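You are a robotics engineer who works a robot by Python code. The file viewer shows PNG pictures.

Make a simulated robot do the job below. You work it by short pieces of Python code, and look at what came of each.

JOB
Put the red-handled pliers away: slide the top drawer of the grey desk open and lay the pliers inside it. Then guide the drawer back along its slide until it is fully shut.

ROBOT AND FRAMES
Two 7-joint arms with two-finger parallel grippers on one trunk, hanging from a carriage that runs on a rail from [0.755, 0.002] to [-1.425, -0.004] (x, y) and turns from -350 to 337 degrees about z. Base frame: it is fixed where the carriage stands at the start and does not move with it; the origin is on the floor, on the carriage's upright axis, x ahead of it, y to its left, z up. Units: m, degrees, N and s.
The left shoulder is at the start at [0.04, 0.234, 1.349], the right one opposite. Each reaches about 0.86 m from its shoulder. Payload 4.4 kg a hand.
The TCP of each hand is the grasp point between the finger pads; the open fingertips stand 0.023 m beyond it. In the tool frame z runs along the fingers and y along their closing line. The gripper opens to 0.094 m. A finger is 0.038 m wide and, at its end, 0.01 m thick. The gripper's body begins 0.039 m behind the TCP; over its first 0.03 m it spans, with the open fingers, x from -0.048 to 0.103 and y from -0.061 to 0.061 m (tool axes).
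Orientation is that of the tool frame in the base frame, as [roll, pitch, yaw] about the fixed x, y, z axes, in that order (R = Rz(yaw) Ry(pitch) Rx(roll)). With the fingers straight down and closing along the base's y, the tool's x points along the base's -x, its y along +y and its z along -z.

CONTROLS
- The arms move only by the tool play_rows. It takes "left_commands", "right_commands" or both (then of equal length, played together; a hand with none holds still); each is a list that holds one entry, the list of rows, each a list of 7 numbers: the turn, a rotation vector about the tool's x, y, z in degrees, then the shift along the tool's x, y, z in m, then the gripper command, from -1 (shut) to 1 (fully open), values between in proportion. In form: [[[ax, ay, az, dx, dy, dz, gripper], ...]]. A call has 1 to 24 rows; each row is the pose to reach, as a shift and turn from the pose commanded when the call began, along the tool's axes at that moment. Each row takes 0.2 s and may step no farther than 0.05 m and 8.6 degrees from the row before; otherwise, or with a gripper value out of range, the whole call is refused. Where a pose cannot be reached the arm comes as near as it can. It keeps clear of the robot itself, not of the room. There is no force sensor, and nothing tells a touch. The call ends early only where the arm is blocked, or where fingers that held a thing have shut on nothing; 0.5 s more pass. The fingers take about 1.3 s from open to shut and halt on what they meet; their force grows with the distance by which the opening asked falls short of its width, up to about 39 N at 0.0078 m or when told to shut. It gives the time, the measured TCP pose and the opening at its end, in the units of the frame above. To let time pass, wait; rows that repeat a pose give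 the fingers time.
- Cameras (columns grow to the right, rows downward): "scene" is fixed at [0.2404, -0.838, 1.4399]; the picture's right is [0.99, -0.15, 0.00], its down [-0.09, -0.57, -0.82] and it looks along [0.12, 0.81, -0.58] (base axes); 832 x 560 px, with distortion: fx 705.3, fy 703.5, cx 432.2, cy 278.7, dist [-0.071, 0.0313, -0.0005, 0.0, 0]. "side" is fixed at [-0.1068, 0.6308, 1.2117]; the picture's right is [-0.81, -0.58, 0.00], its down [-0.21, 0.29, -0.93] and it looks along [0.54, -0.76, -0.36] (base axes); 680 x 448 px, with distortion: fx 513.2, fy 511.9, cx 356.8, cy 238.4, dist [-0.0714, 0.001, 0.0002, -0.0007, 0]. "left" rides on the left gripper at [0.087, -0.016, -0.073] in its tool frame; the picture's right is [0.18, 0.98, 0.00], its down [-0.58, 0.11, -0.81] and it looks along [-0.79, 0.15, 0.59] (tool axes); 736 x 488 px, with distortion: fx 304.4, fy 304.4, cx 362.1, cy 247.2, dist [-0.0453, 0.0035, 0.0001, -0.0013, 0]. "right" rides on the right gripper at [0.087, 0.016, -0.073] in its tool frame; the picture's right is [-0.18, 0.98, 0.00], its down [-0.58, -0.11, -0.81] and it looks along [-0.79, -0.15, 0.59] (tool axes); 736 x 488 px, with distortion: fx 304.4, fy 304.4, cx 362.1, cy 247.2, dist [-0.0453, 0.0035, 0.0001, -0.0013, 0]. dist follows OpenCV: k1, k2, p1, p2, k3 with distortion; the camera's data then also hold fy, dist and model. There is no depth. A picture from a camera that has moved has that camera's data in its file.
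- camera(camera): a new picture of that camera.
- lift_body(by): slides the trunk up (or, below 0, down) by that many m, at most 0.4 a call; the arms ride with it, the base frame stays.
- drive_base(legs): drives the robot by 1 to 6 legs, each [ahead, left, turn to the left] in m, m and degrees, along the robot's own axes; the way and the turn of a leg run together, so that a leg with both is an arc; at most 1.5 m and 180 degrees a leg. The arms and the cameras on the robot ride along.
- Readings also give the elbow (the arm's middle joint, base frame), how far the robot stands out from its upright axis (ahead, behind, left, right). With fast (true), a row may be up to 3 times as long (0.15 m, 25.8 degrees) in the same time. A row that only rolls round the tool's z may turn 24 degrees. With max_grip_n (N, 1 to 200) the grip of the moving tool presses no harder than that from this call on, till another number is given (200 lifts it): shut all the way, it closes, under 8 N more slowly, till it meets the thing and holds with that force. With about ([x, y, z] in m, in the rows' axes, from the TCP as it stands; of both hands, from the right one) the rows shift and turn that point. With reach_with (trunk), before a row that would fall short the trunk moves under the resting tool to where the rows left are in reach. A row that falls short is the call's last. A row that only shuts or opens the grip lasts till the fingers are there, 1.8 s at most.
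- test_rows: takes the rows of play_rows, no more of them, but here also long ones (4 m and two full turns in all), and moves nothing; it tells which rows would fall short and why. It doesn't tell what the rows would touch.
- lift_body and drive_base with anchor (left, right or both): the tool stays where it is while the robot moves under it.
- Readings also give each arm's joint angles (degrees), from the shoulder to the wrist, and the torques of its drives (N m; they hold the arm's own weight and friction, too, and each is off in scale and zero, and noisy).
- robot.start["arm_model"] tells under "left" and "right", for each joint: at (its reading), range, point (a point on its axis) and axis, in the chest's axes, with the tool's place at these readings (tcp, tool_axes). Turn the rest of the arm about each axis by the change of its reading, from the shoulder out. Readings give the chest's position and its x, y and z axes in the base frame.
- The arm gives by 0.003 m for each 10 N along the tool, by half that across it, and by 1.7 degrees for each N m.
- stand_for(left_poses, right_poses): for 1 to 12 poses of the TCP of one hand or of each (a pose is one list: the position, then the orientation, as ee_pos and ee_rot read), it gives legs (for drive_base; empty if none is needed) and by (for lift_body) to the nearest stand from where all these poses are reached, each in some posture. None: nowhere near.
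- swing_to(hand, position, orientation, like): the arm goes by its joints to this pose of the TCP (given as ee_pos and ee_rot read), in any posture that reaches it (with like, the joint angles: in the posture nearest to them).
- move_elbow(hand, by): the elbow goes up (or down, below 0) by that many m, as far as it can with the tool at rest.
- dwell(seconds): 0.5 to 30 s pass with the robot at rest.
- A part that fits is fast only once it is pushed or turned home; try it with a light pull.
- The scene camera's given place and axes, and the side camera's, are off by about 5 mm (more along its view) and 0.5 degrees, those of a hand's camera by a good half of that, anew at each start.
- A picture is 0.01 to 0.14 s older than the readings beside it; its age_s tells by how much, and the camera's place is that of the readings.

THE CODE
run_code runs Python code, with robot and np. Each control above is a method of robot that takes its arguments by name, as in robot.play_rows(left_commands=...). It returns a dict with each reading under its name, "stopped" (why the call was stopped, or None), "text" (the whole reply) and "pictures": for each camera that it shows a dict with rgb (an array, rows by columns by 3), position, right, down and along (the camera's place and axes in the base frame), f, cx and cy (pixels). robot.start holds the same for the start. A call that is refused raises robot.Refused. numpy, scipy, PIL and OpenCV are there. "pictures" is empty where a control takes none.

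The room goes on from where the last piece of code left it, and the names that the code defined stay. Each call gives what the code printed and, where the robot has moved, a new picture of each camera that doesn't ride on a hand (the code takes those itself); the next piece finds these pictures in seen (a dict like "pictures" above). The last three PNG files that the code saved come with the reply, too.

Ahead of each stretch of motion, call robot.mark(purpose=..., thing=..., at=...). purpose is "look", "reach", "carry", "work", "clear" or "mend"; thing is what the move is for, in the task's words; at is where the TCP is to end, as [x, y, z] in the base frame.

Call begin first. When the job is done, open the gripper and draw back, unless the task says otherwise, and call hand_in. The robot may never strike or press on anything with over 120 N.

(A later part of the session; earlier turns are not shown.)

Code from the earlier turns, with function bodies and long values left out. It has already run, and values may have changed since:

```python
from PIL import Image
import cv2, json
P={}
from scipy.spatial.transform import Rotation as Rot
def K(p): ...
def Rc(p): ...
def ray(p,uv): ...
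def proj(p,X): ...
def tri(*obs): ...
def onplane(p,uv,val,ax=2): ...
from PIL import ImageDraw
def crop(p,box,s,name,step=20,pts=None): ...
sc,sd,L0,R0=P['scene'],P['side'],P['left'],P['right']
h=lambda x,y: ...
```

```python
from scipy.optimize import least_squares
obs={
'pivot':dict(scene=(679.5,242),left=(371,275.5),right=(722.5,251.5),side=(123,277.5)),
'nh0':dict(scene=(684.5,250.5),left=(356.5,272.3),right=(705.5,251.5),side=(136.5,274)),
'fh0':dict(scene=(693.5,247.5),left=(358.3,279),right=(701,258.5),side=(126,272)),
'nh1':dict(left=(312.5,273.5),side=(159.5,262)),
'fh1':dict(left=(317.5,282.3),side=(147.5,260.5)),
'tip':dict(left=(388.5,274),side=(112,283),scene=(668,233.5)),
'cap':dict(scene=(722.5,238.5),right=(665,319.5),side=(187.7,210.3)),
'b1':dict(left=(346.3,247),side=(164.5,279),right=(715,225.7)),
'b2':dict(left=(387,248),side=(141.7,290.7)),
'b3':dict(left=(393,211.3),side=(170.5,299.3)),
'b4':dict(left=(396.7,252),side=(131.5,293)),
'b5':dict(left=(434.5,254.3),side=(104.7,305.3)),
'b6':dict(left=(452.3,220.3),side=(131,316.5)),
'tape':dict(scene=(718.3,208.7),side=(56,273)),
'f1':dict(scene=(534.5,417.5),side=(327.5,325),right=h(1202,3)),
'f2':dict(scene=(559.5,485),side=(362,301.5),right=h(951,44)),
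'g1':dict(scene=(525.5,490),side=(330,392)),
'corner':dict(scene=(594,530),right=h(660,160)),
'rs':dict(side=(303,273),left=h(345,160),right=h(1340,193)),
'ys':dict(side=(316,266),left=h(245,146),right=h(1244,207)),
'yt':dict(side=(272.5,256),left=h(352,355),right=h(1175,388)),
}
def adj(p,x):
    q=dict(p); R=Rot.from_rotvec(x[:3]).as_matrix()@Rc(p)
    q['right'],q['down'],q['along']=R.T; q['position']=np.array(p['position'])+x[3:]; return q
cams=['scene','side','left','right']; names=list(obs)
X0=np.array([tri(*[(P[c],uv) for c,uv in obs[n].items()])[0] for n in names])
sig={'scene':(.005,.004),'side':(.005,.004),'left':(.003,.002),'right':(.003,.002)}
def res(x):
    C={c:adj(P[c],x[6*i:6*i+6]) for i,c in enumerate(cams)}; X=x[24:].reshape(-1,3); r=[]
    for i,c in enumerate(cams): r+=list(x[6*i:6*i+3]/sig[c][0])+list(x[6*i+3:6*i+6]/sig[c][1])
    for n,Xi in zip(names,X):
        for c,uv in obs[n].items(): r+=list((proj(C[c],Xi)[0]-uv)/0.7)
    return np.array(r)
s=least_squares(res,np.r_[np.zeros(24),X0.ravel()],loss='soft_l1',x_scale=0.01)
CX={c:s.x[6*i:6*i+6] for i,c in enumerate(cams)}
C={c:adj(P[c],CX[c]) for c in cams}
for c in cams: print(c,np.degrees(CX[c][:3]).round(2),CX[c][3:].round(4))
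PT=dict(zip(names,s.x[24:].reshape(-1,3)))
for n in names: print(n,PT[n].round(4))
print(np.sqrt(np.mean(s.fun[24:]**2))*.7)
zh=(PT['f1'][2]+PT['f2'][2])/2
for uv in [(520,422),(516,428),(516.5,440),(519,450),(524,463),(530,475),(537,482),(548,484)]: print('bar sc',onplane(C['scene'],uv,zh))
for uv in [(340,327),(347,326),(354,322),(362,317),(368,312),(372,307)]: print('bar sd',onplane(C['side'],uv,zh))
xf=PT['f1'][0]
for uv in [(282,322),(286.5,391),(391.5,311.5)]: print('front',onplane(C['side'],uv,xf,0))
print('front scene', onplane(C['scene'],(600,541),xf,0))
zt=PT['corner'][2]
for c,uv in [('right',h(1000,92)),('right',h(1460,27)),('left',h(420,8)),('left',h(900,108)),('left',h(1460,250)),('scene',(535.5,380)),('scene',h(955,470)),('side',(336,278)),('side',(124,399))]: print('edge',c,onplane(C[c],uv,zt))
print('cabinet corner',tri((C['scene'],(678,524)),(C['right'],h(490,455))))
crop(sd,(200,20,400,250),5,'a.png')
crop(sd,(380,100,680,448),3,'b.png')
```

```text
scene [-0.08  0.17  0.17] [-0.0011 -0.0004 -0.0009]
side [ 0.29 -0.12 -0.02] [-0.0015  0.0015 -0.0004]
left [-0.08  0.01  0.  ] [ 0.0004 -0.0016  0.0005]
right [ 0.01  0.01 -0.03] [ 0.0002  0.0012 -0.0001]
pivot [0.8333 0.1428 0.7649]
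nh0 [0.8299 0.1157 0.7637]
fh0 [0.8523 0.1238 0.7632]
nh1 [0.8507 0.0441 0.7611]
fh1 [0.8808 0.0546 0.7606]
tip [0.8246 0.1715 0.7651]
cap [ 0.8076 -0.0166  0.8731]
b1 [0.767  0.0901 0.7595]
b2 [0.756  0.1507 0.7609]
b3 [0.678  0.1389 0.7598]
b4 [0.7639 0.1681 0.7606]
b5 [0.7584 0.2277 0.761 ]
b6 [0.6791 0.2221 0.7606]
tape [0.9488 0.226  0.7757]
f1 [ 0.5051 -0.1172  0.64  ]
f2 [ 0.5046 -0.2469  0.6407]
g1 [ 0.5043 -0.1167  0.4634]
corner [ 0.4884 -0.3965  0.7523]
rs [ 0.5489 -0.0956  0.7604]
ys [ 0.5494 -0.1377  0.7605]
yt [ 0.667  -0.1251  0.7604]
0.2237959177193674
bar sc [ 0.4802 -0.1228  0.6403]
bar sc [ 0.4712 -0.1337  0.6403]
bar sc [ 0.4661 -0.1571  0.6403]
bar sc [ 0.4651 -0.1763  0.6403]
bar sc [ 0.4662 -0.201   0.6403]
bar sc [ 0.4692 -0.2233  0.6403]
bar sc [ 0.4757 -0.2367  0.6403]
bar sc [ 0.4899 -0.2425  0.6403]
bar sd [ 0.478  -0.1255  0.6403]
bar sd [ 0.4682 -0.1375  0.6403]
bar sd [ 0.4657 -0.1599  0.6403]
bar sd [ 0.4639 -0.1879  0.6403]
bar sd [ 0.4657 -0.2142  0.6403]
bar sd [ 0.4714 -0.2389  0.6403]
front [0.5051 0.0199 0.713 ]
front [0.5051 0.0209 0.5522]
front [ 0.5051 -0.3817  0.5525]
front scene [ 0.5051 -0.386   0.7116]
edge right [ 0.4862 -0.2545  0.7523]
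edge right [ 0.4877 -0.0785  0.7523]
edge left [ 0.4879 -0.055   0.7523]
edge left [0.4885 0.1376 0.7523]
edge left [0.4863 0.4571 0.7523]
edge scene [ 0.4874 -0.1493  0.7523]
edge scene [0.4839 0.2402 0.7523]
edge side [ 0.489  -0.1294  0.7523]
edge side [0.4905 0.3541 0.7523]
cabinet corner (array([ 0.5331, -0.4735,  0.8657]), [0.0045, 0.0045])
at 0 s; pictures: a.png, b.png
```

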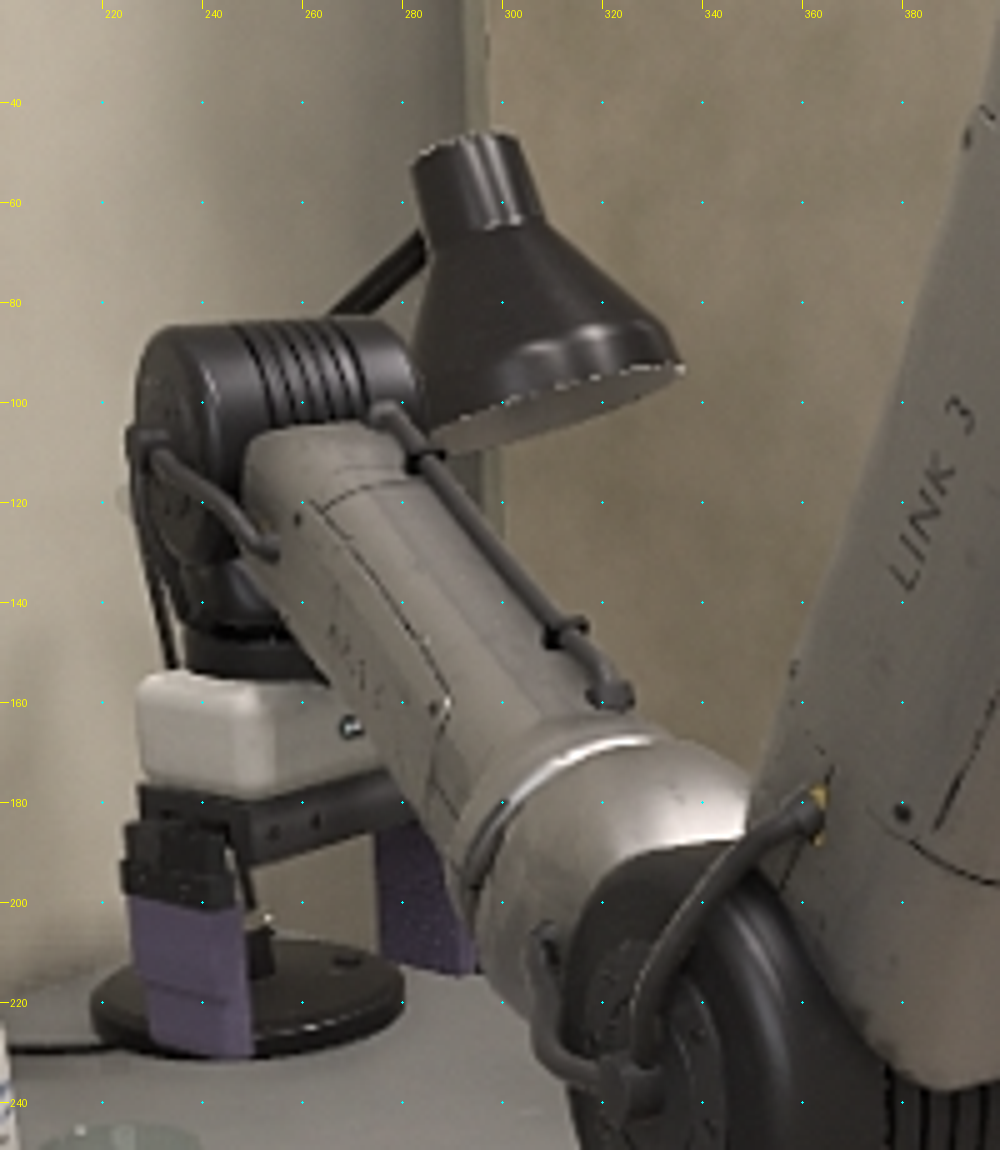

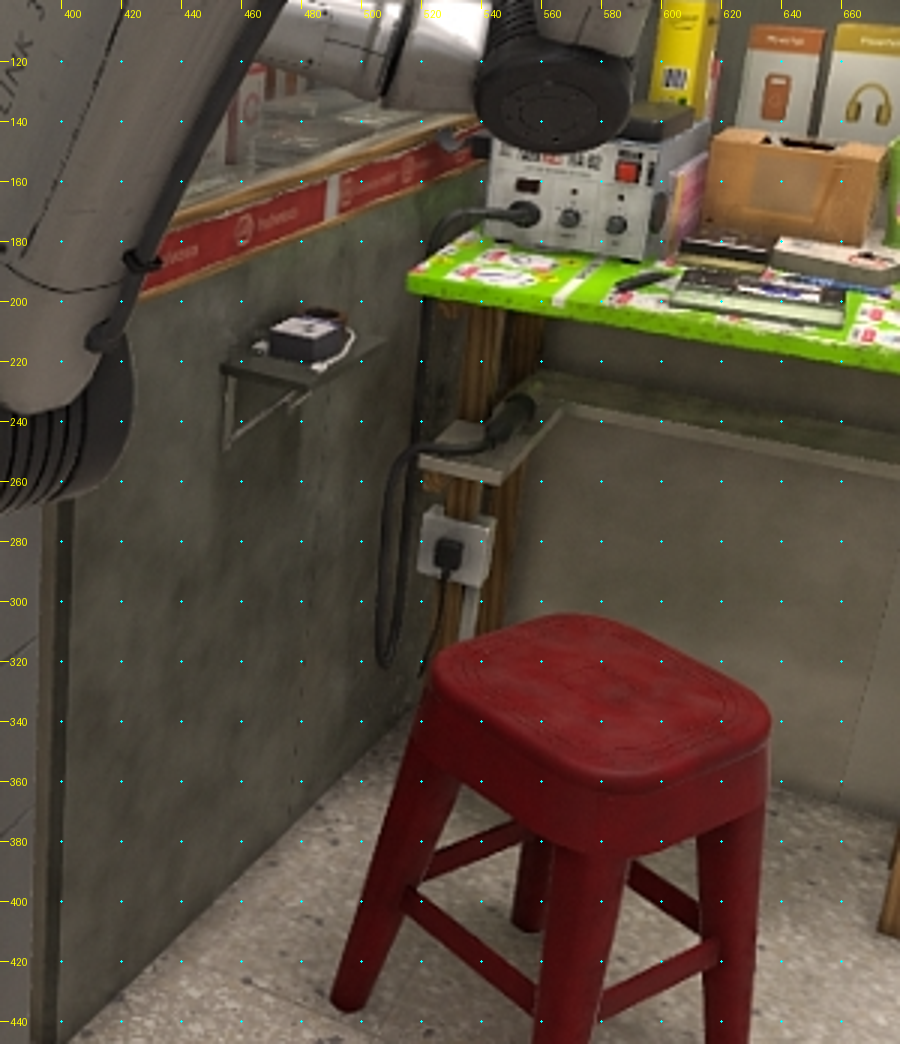

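```python
from scipy.spatial.transform import Slerp
from scipy.interpolate import CubicSpline
print('lamp neck',tri((C['scene'],(815,132)),(C['side'],(297,63))))
print('stool',onplane(C['side'],(580,330),0.45),'dish',onplane(C['side'],(223,262),0.755))
def eul(R): return list(Rot.from_matrix(R).as_euler('xyz',degrees=True))
def meas(r,hd): return np.array(r[hd+'_ee_pos'],float),Rot.from_euler('xyz',r[hd+'_ee_rot'],degrees=True).as_matrix()
def Rhandle(t):
    t=np.radians(t); z=np.array([np.cos(t),0,-np.sin(t)]); x=np.array([0,-1.,0]); return np.array([x,np.cross(z,x),z]).T
def Rdown(yaw): return Rot.from_euler('xyz',[180,0,yaw],degrees=True).as_matrix()
G=lambda w: float(np.clip(w/0.094*2-1,-1,1))
def torows(p0,R0_,poses):
    return [list(map(float,np.r_[Rot.from_matrix(R0_.T@R).as_rotvec(degrees=True),R0_.T@(p-p0),g])) for p,R,g in poses]
def ease(n,a=0.25):
    t=np.linspace(0,1,2001); v=np.minimum(1,np.minimum(t,1-t)/a); v=np.sin(v*np.pi/2); s=np.cumsum(v); s/=s[-1]
    return np.interp(np.arange(1,n+1)/n,t,s)
def bez(ctrl,u):
    c=[np.array(x,float) for x in ctrl]
    while len(c)>1: c=[(1-u)*a+u*b for a,b in zip(c,c[1:])]
    return c[0]
def path(ctrl,Ra,Rb,ga,gb,n,rspan=(0,1),gspan=(0,.8),a=.25):
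    us=np.linspace(0,1,400); pts=np.array([bez(ctrl,u) for u in us]); L=np.r_[0,np.cumsum(np.linalg.norm(np.diff(pts,axis=0),axis=1))]
    sl=Slerp([0,1],Rot.from_matrix([Ra,Rb])); out=[]
    f=lambda s,sp: float(np.clip((s-sp[0])/(sp[1]-sp[0]),0,1))
    for s in ease(n,a):
        out.append((bez(ctrl,np.interp(s*L[-1],L,us)),sl(f(s,rspan)).as_matrix(),ga+(gb-ga)*f(s,gspan)))
    return out
def steps(p0,R0_,poses):
    ps=[(p0,R0_,0)]+poses
    return max(np.linalg.norm(b[0]-a[0]) for a,b in zip(ps,ps[1:])),max(np.degrees(Rot.from_matrix(a[1].T@b[1]).magnitude()) for a,b in zip(ps,ps[1:]))
def boxpts(x,y,z,n=6): return np.array(np.meshgrid(np.linspace(*x,n),np.linspace(*y,n),np.linspace(*z,n))).reshape(3,-1).T
def handpts(w):
    return np.vstack([boxpts((-.019,.019),(w/2,w/2+.01),(0.005,.023)),boxpts((-.019,.019),(-w/2-.01,-w/2),(0.005,.023)),
      boxpts((-.019,.019),(w/2,w/2+.015),(-.039,.005)),boxpts((-.019,.019),(-w/2-.015,-w/2),(-.039,.005)),
      boxpts((-.048,.103),(-.061,.061),(-.10,-.039),12),boxpts((-.055,.055),(-.055,.055),(-.21,-.1),8)])
def dbox(X,lo,hi): return np.linalg.norm(np.maximum(0,np.maximum(np.array(lo)-X,X-np.array(hi))),axis=1).min()
OB={'top':([.487,-.397,.728],[1.1,1.2,.757]),'front':([.506,-.386,0],[1,.021,.73]),'cab':([.49,-2,0],[1,-.46,2]),'bottle':([.782,-.043,.75],[.834,.01,.875]),'dish':([.69,-.09,.75],[.785,.01,.8])}
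def clear(poses,ob=None):
    ob=ob or OB
    return {k:round(min(dbox(handpts((g+1)/2*.094)@R.T+p,*b) for p,R,g in poses),3) for k,b in ob.items()}
Rh=Rhandle(30); bar=np.array([.464,-.182,.6405])
print(robot.stand_for(right_poses=[list(bar)+eul(Rh),list(bar-[.24,0,0])+eul(Rh)])['text'])
print(robot.stand_for(right_poses=[list(bar)+eul(Rh),list(bar-[.24,0,0])+eul(Rh)],left_poses=[[.843,.112,.78,180,0,108.7],[.843,.112,.9,180,0,108.7],[.38,-.13,.59,180,0,90]])['text'])
p0,Ra=meas(robot.start,'right')
pre=bar-Rh[:,2]*.06
ps=path([p0-[0,0,.1],[.38,-.26,.81],pre-Rh[:,2]*.05,pre],Ra,Rh,1,G(.042),19)
print(steps(p0-[0,0,.1],Ra,ps),clear(ps),clear([(bar-Rh[:,2]*.004,Rh,G(.042))]))
print(robot.test_rows(right_commands=[torows(p0-[0,0,.1],Ra,ps+[(bar,Rh,0),(bar-[.12,0,0],Rh,0),(bar-[.25,0,0],Rh,0),(bar-[.38,0,0],Rh,0),(bar-[.5,0,0],Rh,0)])])['text'])
pl,Rl=meas(robot.start,'left')
print(robot.test_rows(left_commands=[torows(pl+[.24,0,-.1],Rl,[(np.array(p),Rdown(y),0) for p,y in [([.843,.112,.87],108.7),([.843,.112,.78],108.7),([.83,.112,.88],108.7),([.6,.07,.88],100),([.38,-.13,.84],90),([.38,-.13,.7],90),([.38,-.13,.59],90),([.38,-.13,.84],90)]])])['text'])
```

```text
lamp neck (array([ 0.699 , -0.2735,  1.1691]), [0.0031, 0.0031])
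stool [ 0.0995 -0.7507  0.45  ] dish [ 0.7431 -0.046   0.755 ]
legs: []
by: -0.2
legs: [[0.2974, 0.0008, 0.0]]
by: -0.2
(np.float64(0.01841735049595113), np.float64(6.719725965554132)) {'top': np.float64(0.051), 'front': np.float64(0.059), 'cab': np.float64(0.04), 'bottle': np.float64(0.361), 'dish': np.float64(0.261)} {'top': np.float64(0.033), 'front': np.float64(0.01), 'cab': np.float64(0.178), 'bottle': np.float64(0.324), 'dish': np.float64(0.227)}
every row is in reach
every row is in reach
at 0 s; pictures: scene, side
```

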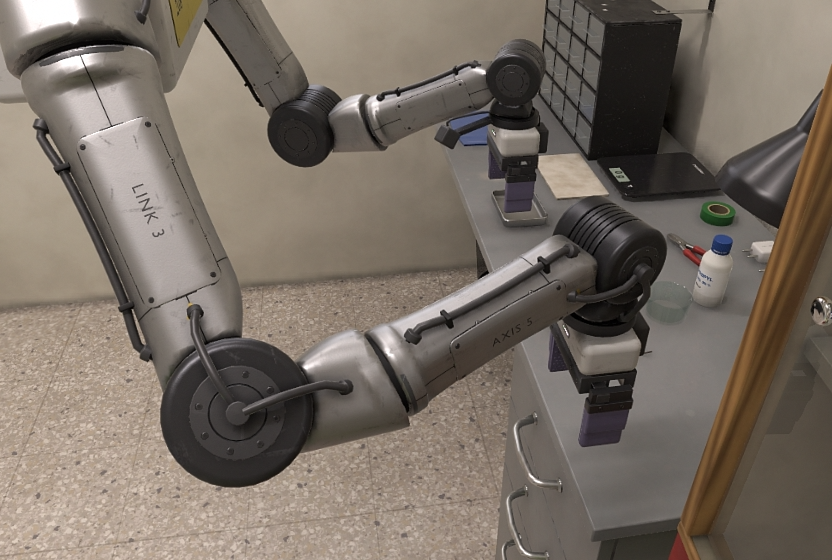

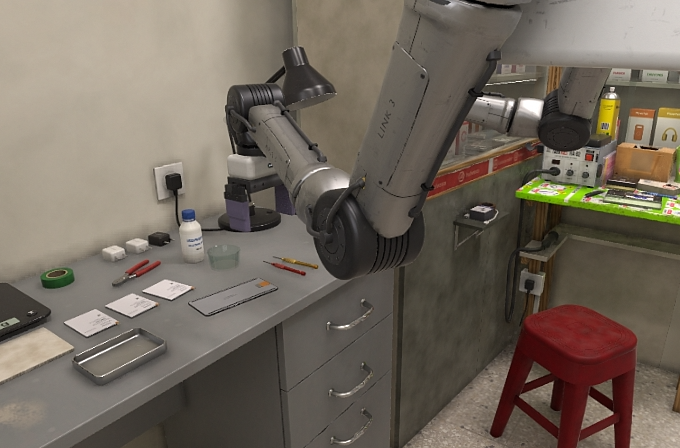

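```python
def show(r):
    for k in ['stopped','time_s','left_ee_pos','left_ee_rot','left_opening','left_joint angles','left_joint torques','left_elbow','right_ee_pos','right_ee_rot','right_opening','right_joint angles','right_joint torques','right_elbow','robot x, y, heading','chest position']: print(k,r.get(k))
CMD={}
def play(hd,poses,**kw):
    p0,R0_=CMD[hd]
    r=robot.play_rows(**{hd+'_commands':[torows(p0,R0_,poses)]},**kw)
    CMD[hd]=(poses[-1][0].copy(),poses[-1][1].copy()) if r['stopped'] is None else meas(r,hd)
    return r
def cam(c): return robot.camera(camera=c)['pictures'][c]
robot.mark(purpose='reach',thing='handle of the top drawer of the grey desk',at=list(map(float,bar)))
r=robot.lift_body(by=-0.10); show(r)
assert r['stopped'] is None
CMD['right']=meas(r,'right'); p0,Ra=CMD['right']
ps=path([p0,[.38,-.26,.81],pre-Rh[:,2]*.05,pre],Ra,Rh,1,G(.042),16)
print(steps(p0,Ra,ps),clear(ps))
t=robot.test_rows(right_commands=[torows(p0,Ra,ps)])['text']; print(t)
assert 'every row' in t
r=play('right',ps); show(r)
R1=cam('right')
crop(R1,(0,0,736,488),2,'a.png',50,proj(R1,[bar,PT['f1'],PT['f2']]))
```

```text
stopped None
time_s 1.8
left_ee_pos [0.4862, 0.0628, 0.859]
left_ee_rot [179.9, 0.0, -180.0]
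left_opening 0.094
left_joint angles [21.0, -6.7, -20.7, 92.8, 1.6, -114.7, 22.4]
left_joint torques [14.73, -6.35, -1.63, 8.12, 0.01, -0.03, -0.03]
left_elbow [0.1978, 0.1837, 0.9139]
right_ee_pos [0.4605, -0.3614, 0.8532]
right_ee_rot [-180.0, 0.1, 180.0]
right_opening 0.0939
right_joint angles [16.2, 38.9, -19.0, 100.5, 42.4, -101.6, 21.8]
right_joint torques [12.82, 7.69, 5.44, 7.22, 0.08, 0.1, -0.04]
right_elbow [0.1512, -0.4586, 0.9703]
robot x, y, heading [0.0007, -0.002, -0.0]
chest position [0.0008, 0.0002, 1.2487]
(np.float64(0.021890541355319194), np.float64(7.976260968776699)) {'top': np.float64(0.051), 'front': np.float64(0.059), 'cab': np.float64(0.042), 'bottle': np.float64(0.361), 'dish': np.float64(0.261)}
every row is in reach
stopped None
time_s 5.4
left_ee_pos [0.4867, 0.0624, 0.8582]
left_ee_rot [179.9, 0.0, -180.0]
left_opening 0.094
left_joint angles [21.0, -6.7, -20.7, 92.7, 1.6, -114.6, 22.4]
left_joint torques [15.57, -6.36, -1.02, 8.41, -0.01, -0.14, -0.04]
left_elbow [0.1978, 0.1837, 0.9139]
right_ee_pos [0.4105, -0.1841, 0.6697]
right_ee_rot [-120.3, 0.0, -90.0]
right_opening 0.0414
right_joint angles [8.6, 31.6, -64.3, 87.2, -48.1, -48.7, 9.8]
right_joint torques [8.6, 3.59, 3.79, 8.29, -0.38, -0.13, -0.05]
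right_elbow [0.1012, -0.4083, 0.9212]
robot x, y, heading [0.0007, -0.002, -0.0]
chest position [0.0007, 0.0002, 1.2487]
at 5 s; pictures: scene, side, a.png
```

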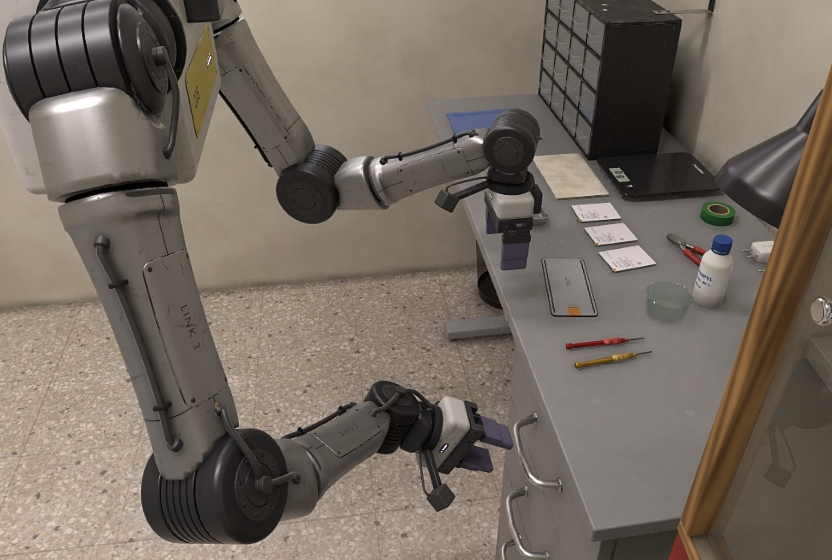

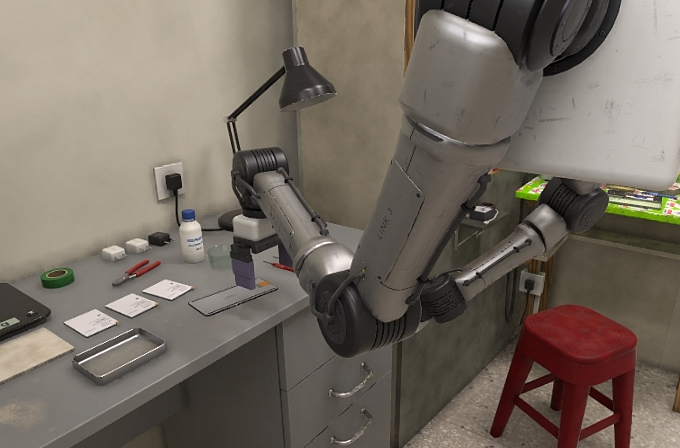

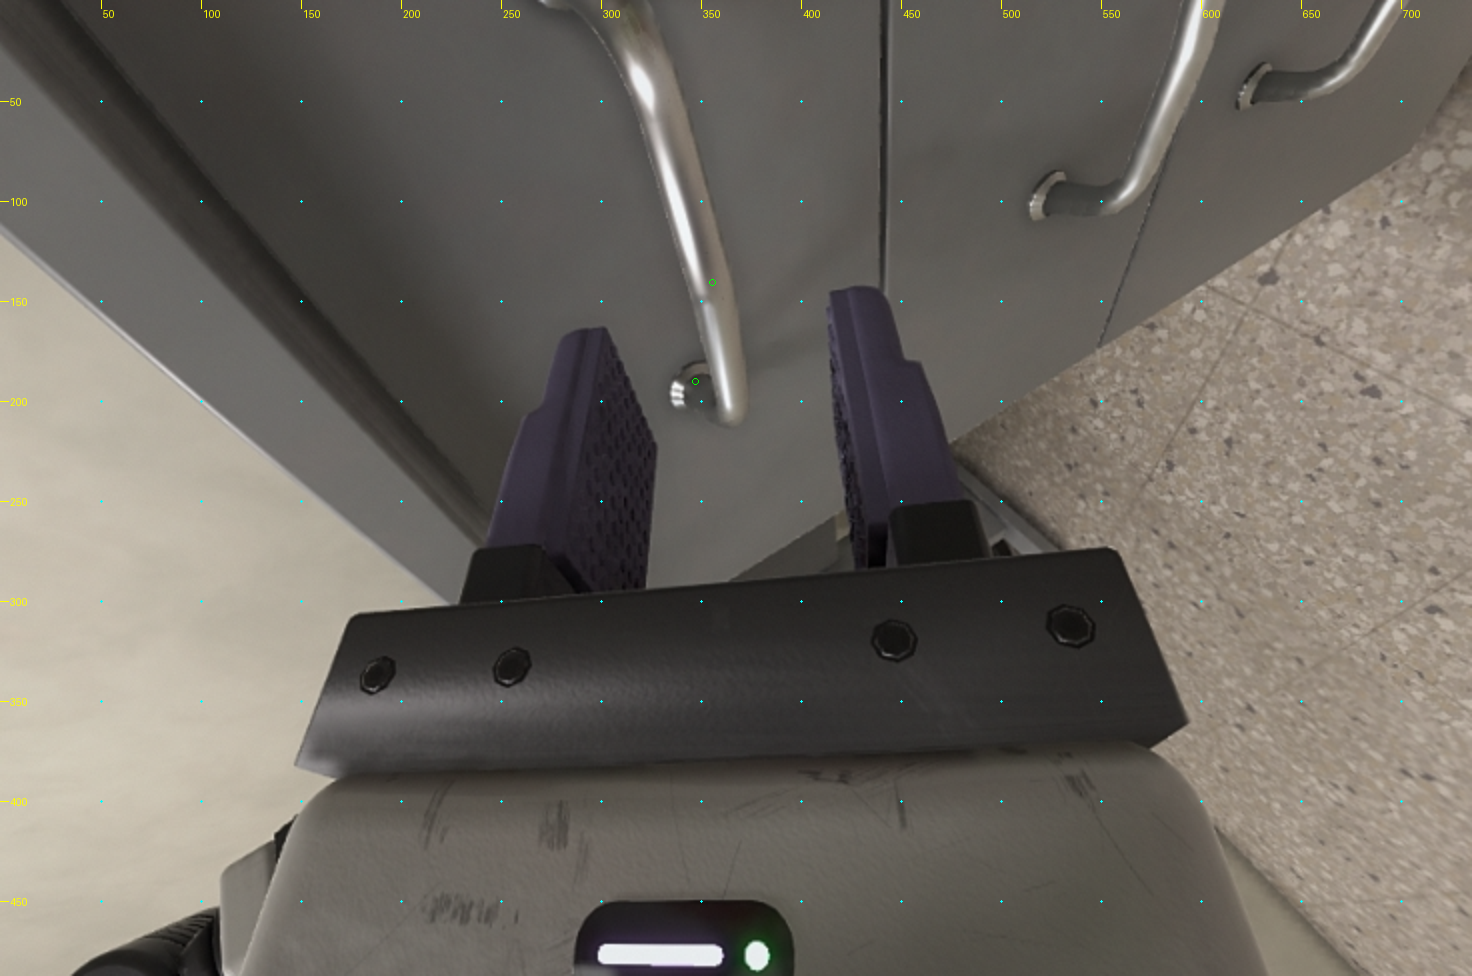

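```python
gp=bar-Rh[:,2]*.002
robot.mark(purpose='reach',thing='handle of the top drawer of the grey desk',at=list(map(float,gp)))
ps=path([pre,gp],Rh,Rh,G(.042),G(.032),5)+[(gp,Rh,-1)]
print(clear(ps))
r=play('right',ps); show(r)
R2=cam('right')
crop(R2,(0,0,736,488),2,'a.png',50,proj(R2,[bar,PT['f1'],PT['f2']]))
```

```text
{'top': np.float64(0.031), 'front': np.float64(0.011), 'cab': np.float64(0.178), 'bottle': np.float64(0.326), 'dish': np.float64(0.23)}
stopped None
time_s 7.7
left_ee_pos [0.4868, 0.0632, 0.859]
left_ee_rot [179.9, 0.0, -180.0]
left_opening 0.094
left_joint angles [21.0, -6.7, -20.7, 92.6, 1.6, -114.6, 22.4]
left_joint torques [14.47, -5.81, -1.57, 7.97, -0.02, -0.19, -0.05]
left_elbow [0.1978, 0.1837, 0.9139]
right_ee_pos [0.4638, -0.1824, 0.6454]
right_ee_rot [-119.8, 0.3, -90.1]
right_opening 0.0116
right_joint angles [14.0, 26.3, -64.2, 73.9, -49.9, -42.2, 14.6]
right_joint torques [4.87, 2.76, 0.84, 3.06, 0.79, 0.19, -0.25]
right_elbow [0.1398, -0.3729, 0.9156]
robot x, y, heading [0.0007, -0.002, -0.0]
chest position [0.0002, -0.0003, 1.2486]
at 8 s; pictures: scene, side, a.png
```

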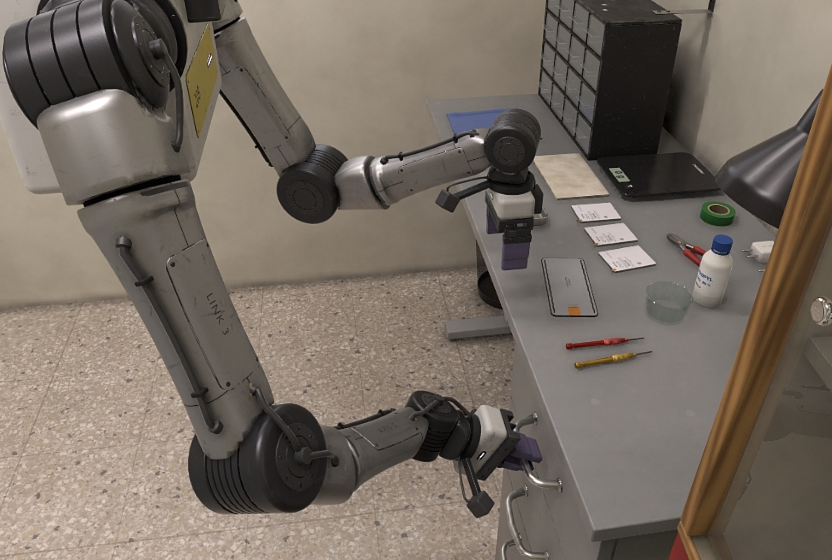

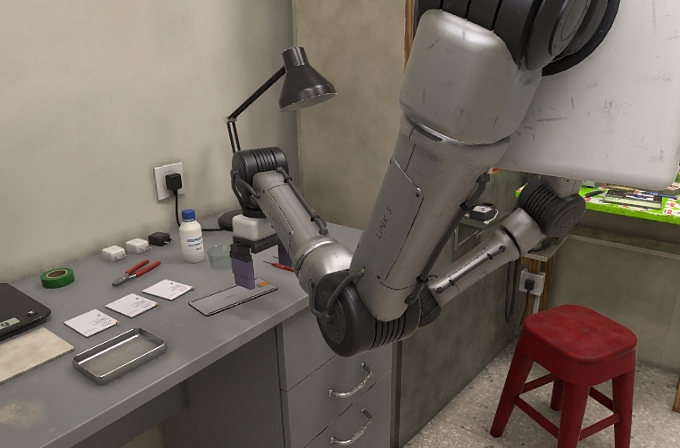

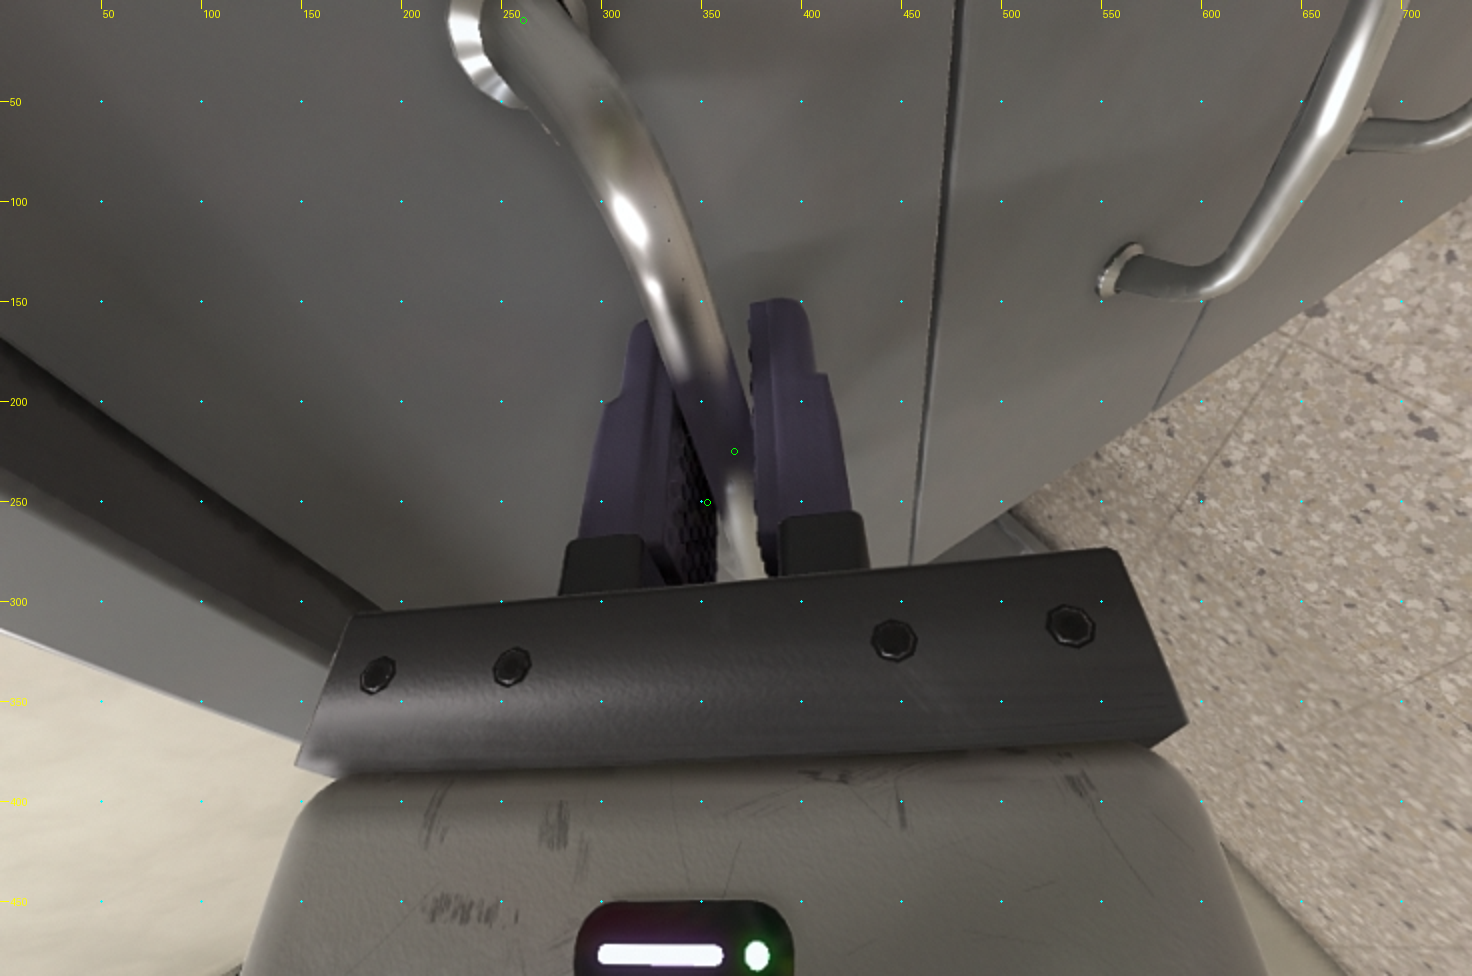

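```python
g0=gp+[0,0,.003]; g1=g0-[.22,0,0]
robot.mark(purpose='work',thing='top drawer of the grey desk',at=list(map(float,g1)))
ps=path([g0,g1],Rh,Rh,-1,-1,18,a=.35)
r=play('right',ps); show(r)
R3=cam('right'); L3=cam('left')
crop(R3,(0,0,736,488),2,'a.png',50)
crop(L3,(0,0,736,488),2,'b.png',50)
```

```text
stopped None
time_s 11.7
left_ee_pos [0.4867, 0.0631, 0.8592]
left_ee_rot [179.9, 0.0, -180.0]
left_opening 0.094
left_joint angles [21.0, -6.7, -20.7, 92.7, 1.6, -114.7, 22.4]
left_joint torques [15.06, -5.97, -1.3, 8.19, -0.01, -0.12, -0.04]
left_elbow [0.199, 0.1783, 0.913]
right_ee_pos [0.2451, -0.1834, 0.6441]
right_ee_rot [-119.8, 0.5, -90.2]
right_opening 0.0115
right_joint angles [-7.4, 34.7, -68.8, 92.6, -66.9, -58.5, 22.4]
right_joint torques [-0.59, 3.75, -0.86, 7.71, -0.19, 0.09, -0.23]
right_elbow [0.0109, -0.4234, 0.9219]
robot x, y, heading [0.0007, -0.002, -0.0]
chest position [0.0005, -0.0007, 1.2487]
at 12 s; pictures: scene, side, a.png, b.png
```

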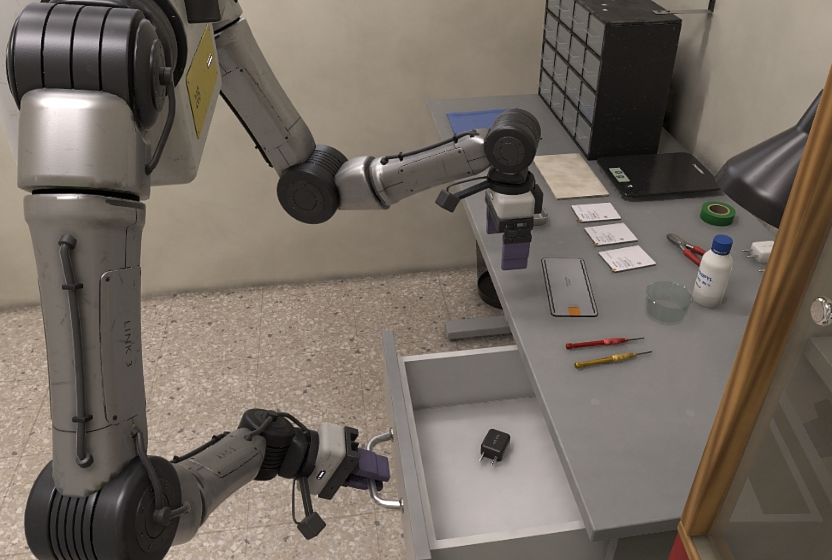

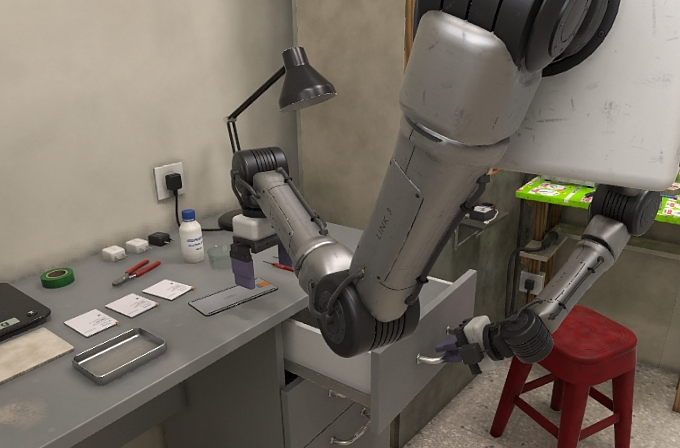

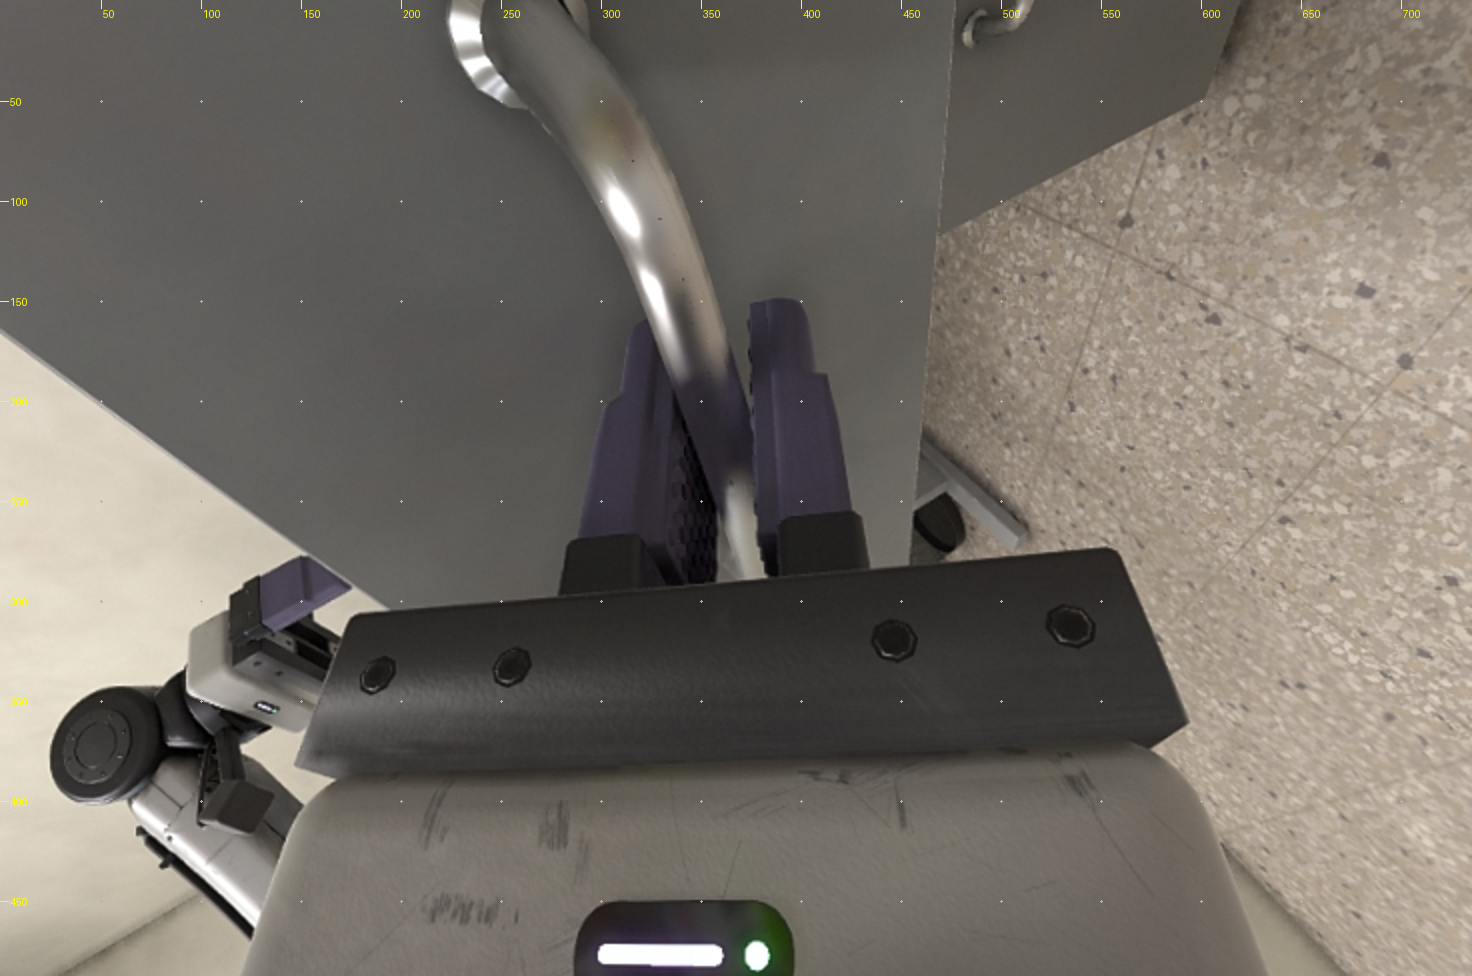

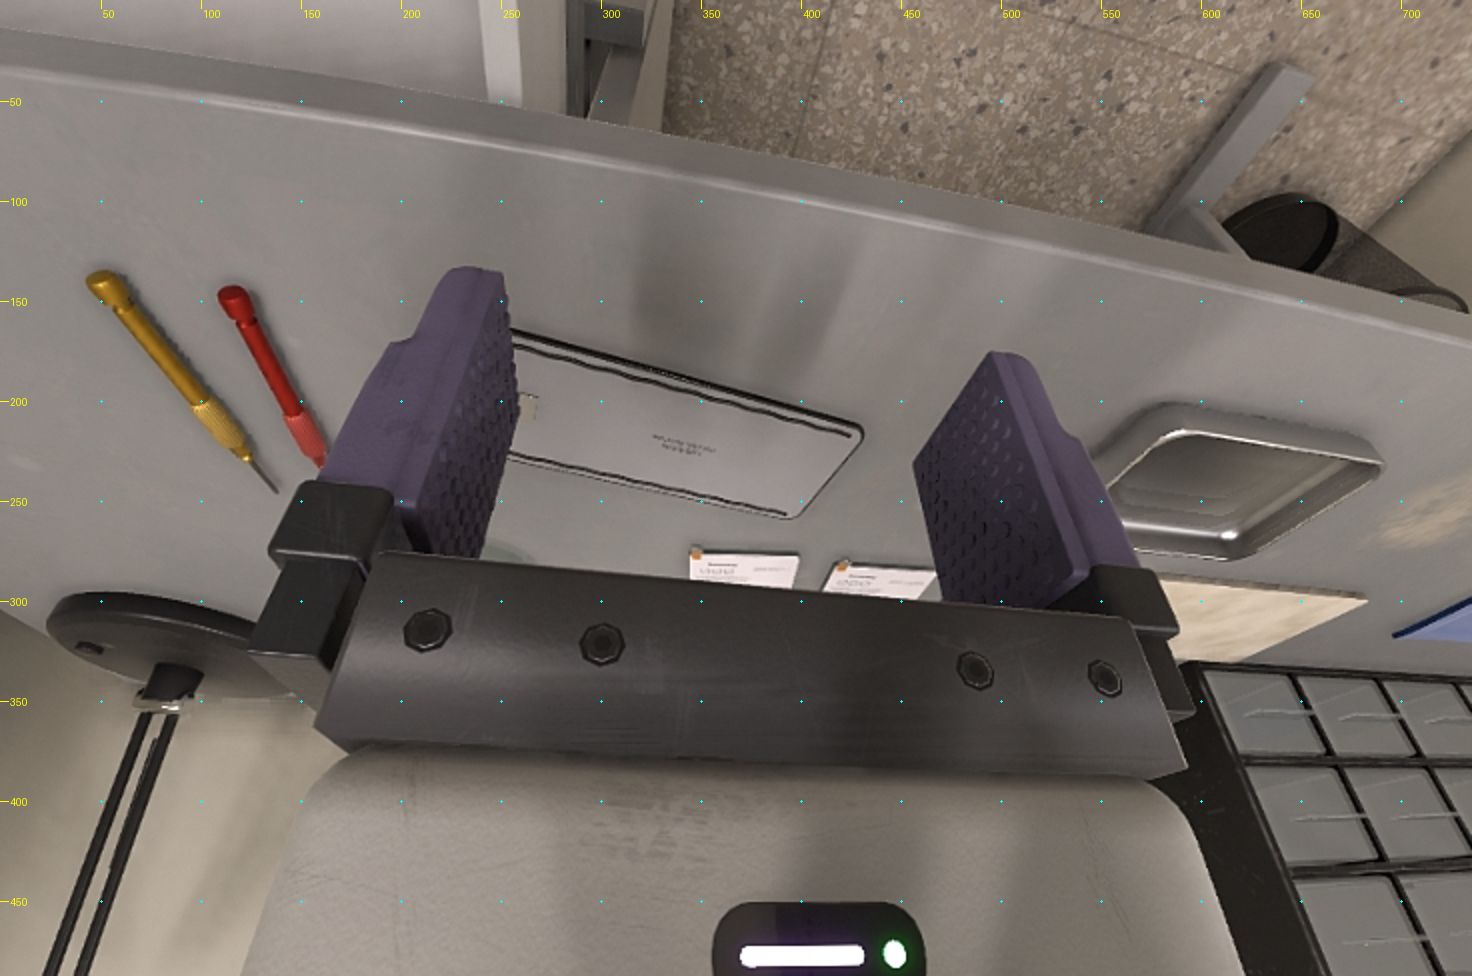

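```python
S3=adj(seen['scene'],CX['scene']); D3=adj(seen['side'],CX['side'])
crop(S3,(360,310,620,560),5,'a.png')
crop(D3,(260,250,500,448),5,'b.png')
crop(S3,(420,90,580,290),6,'c.png')
```

```text
at 12 s; pictures: a.png, b.png, c.png
```

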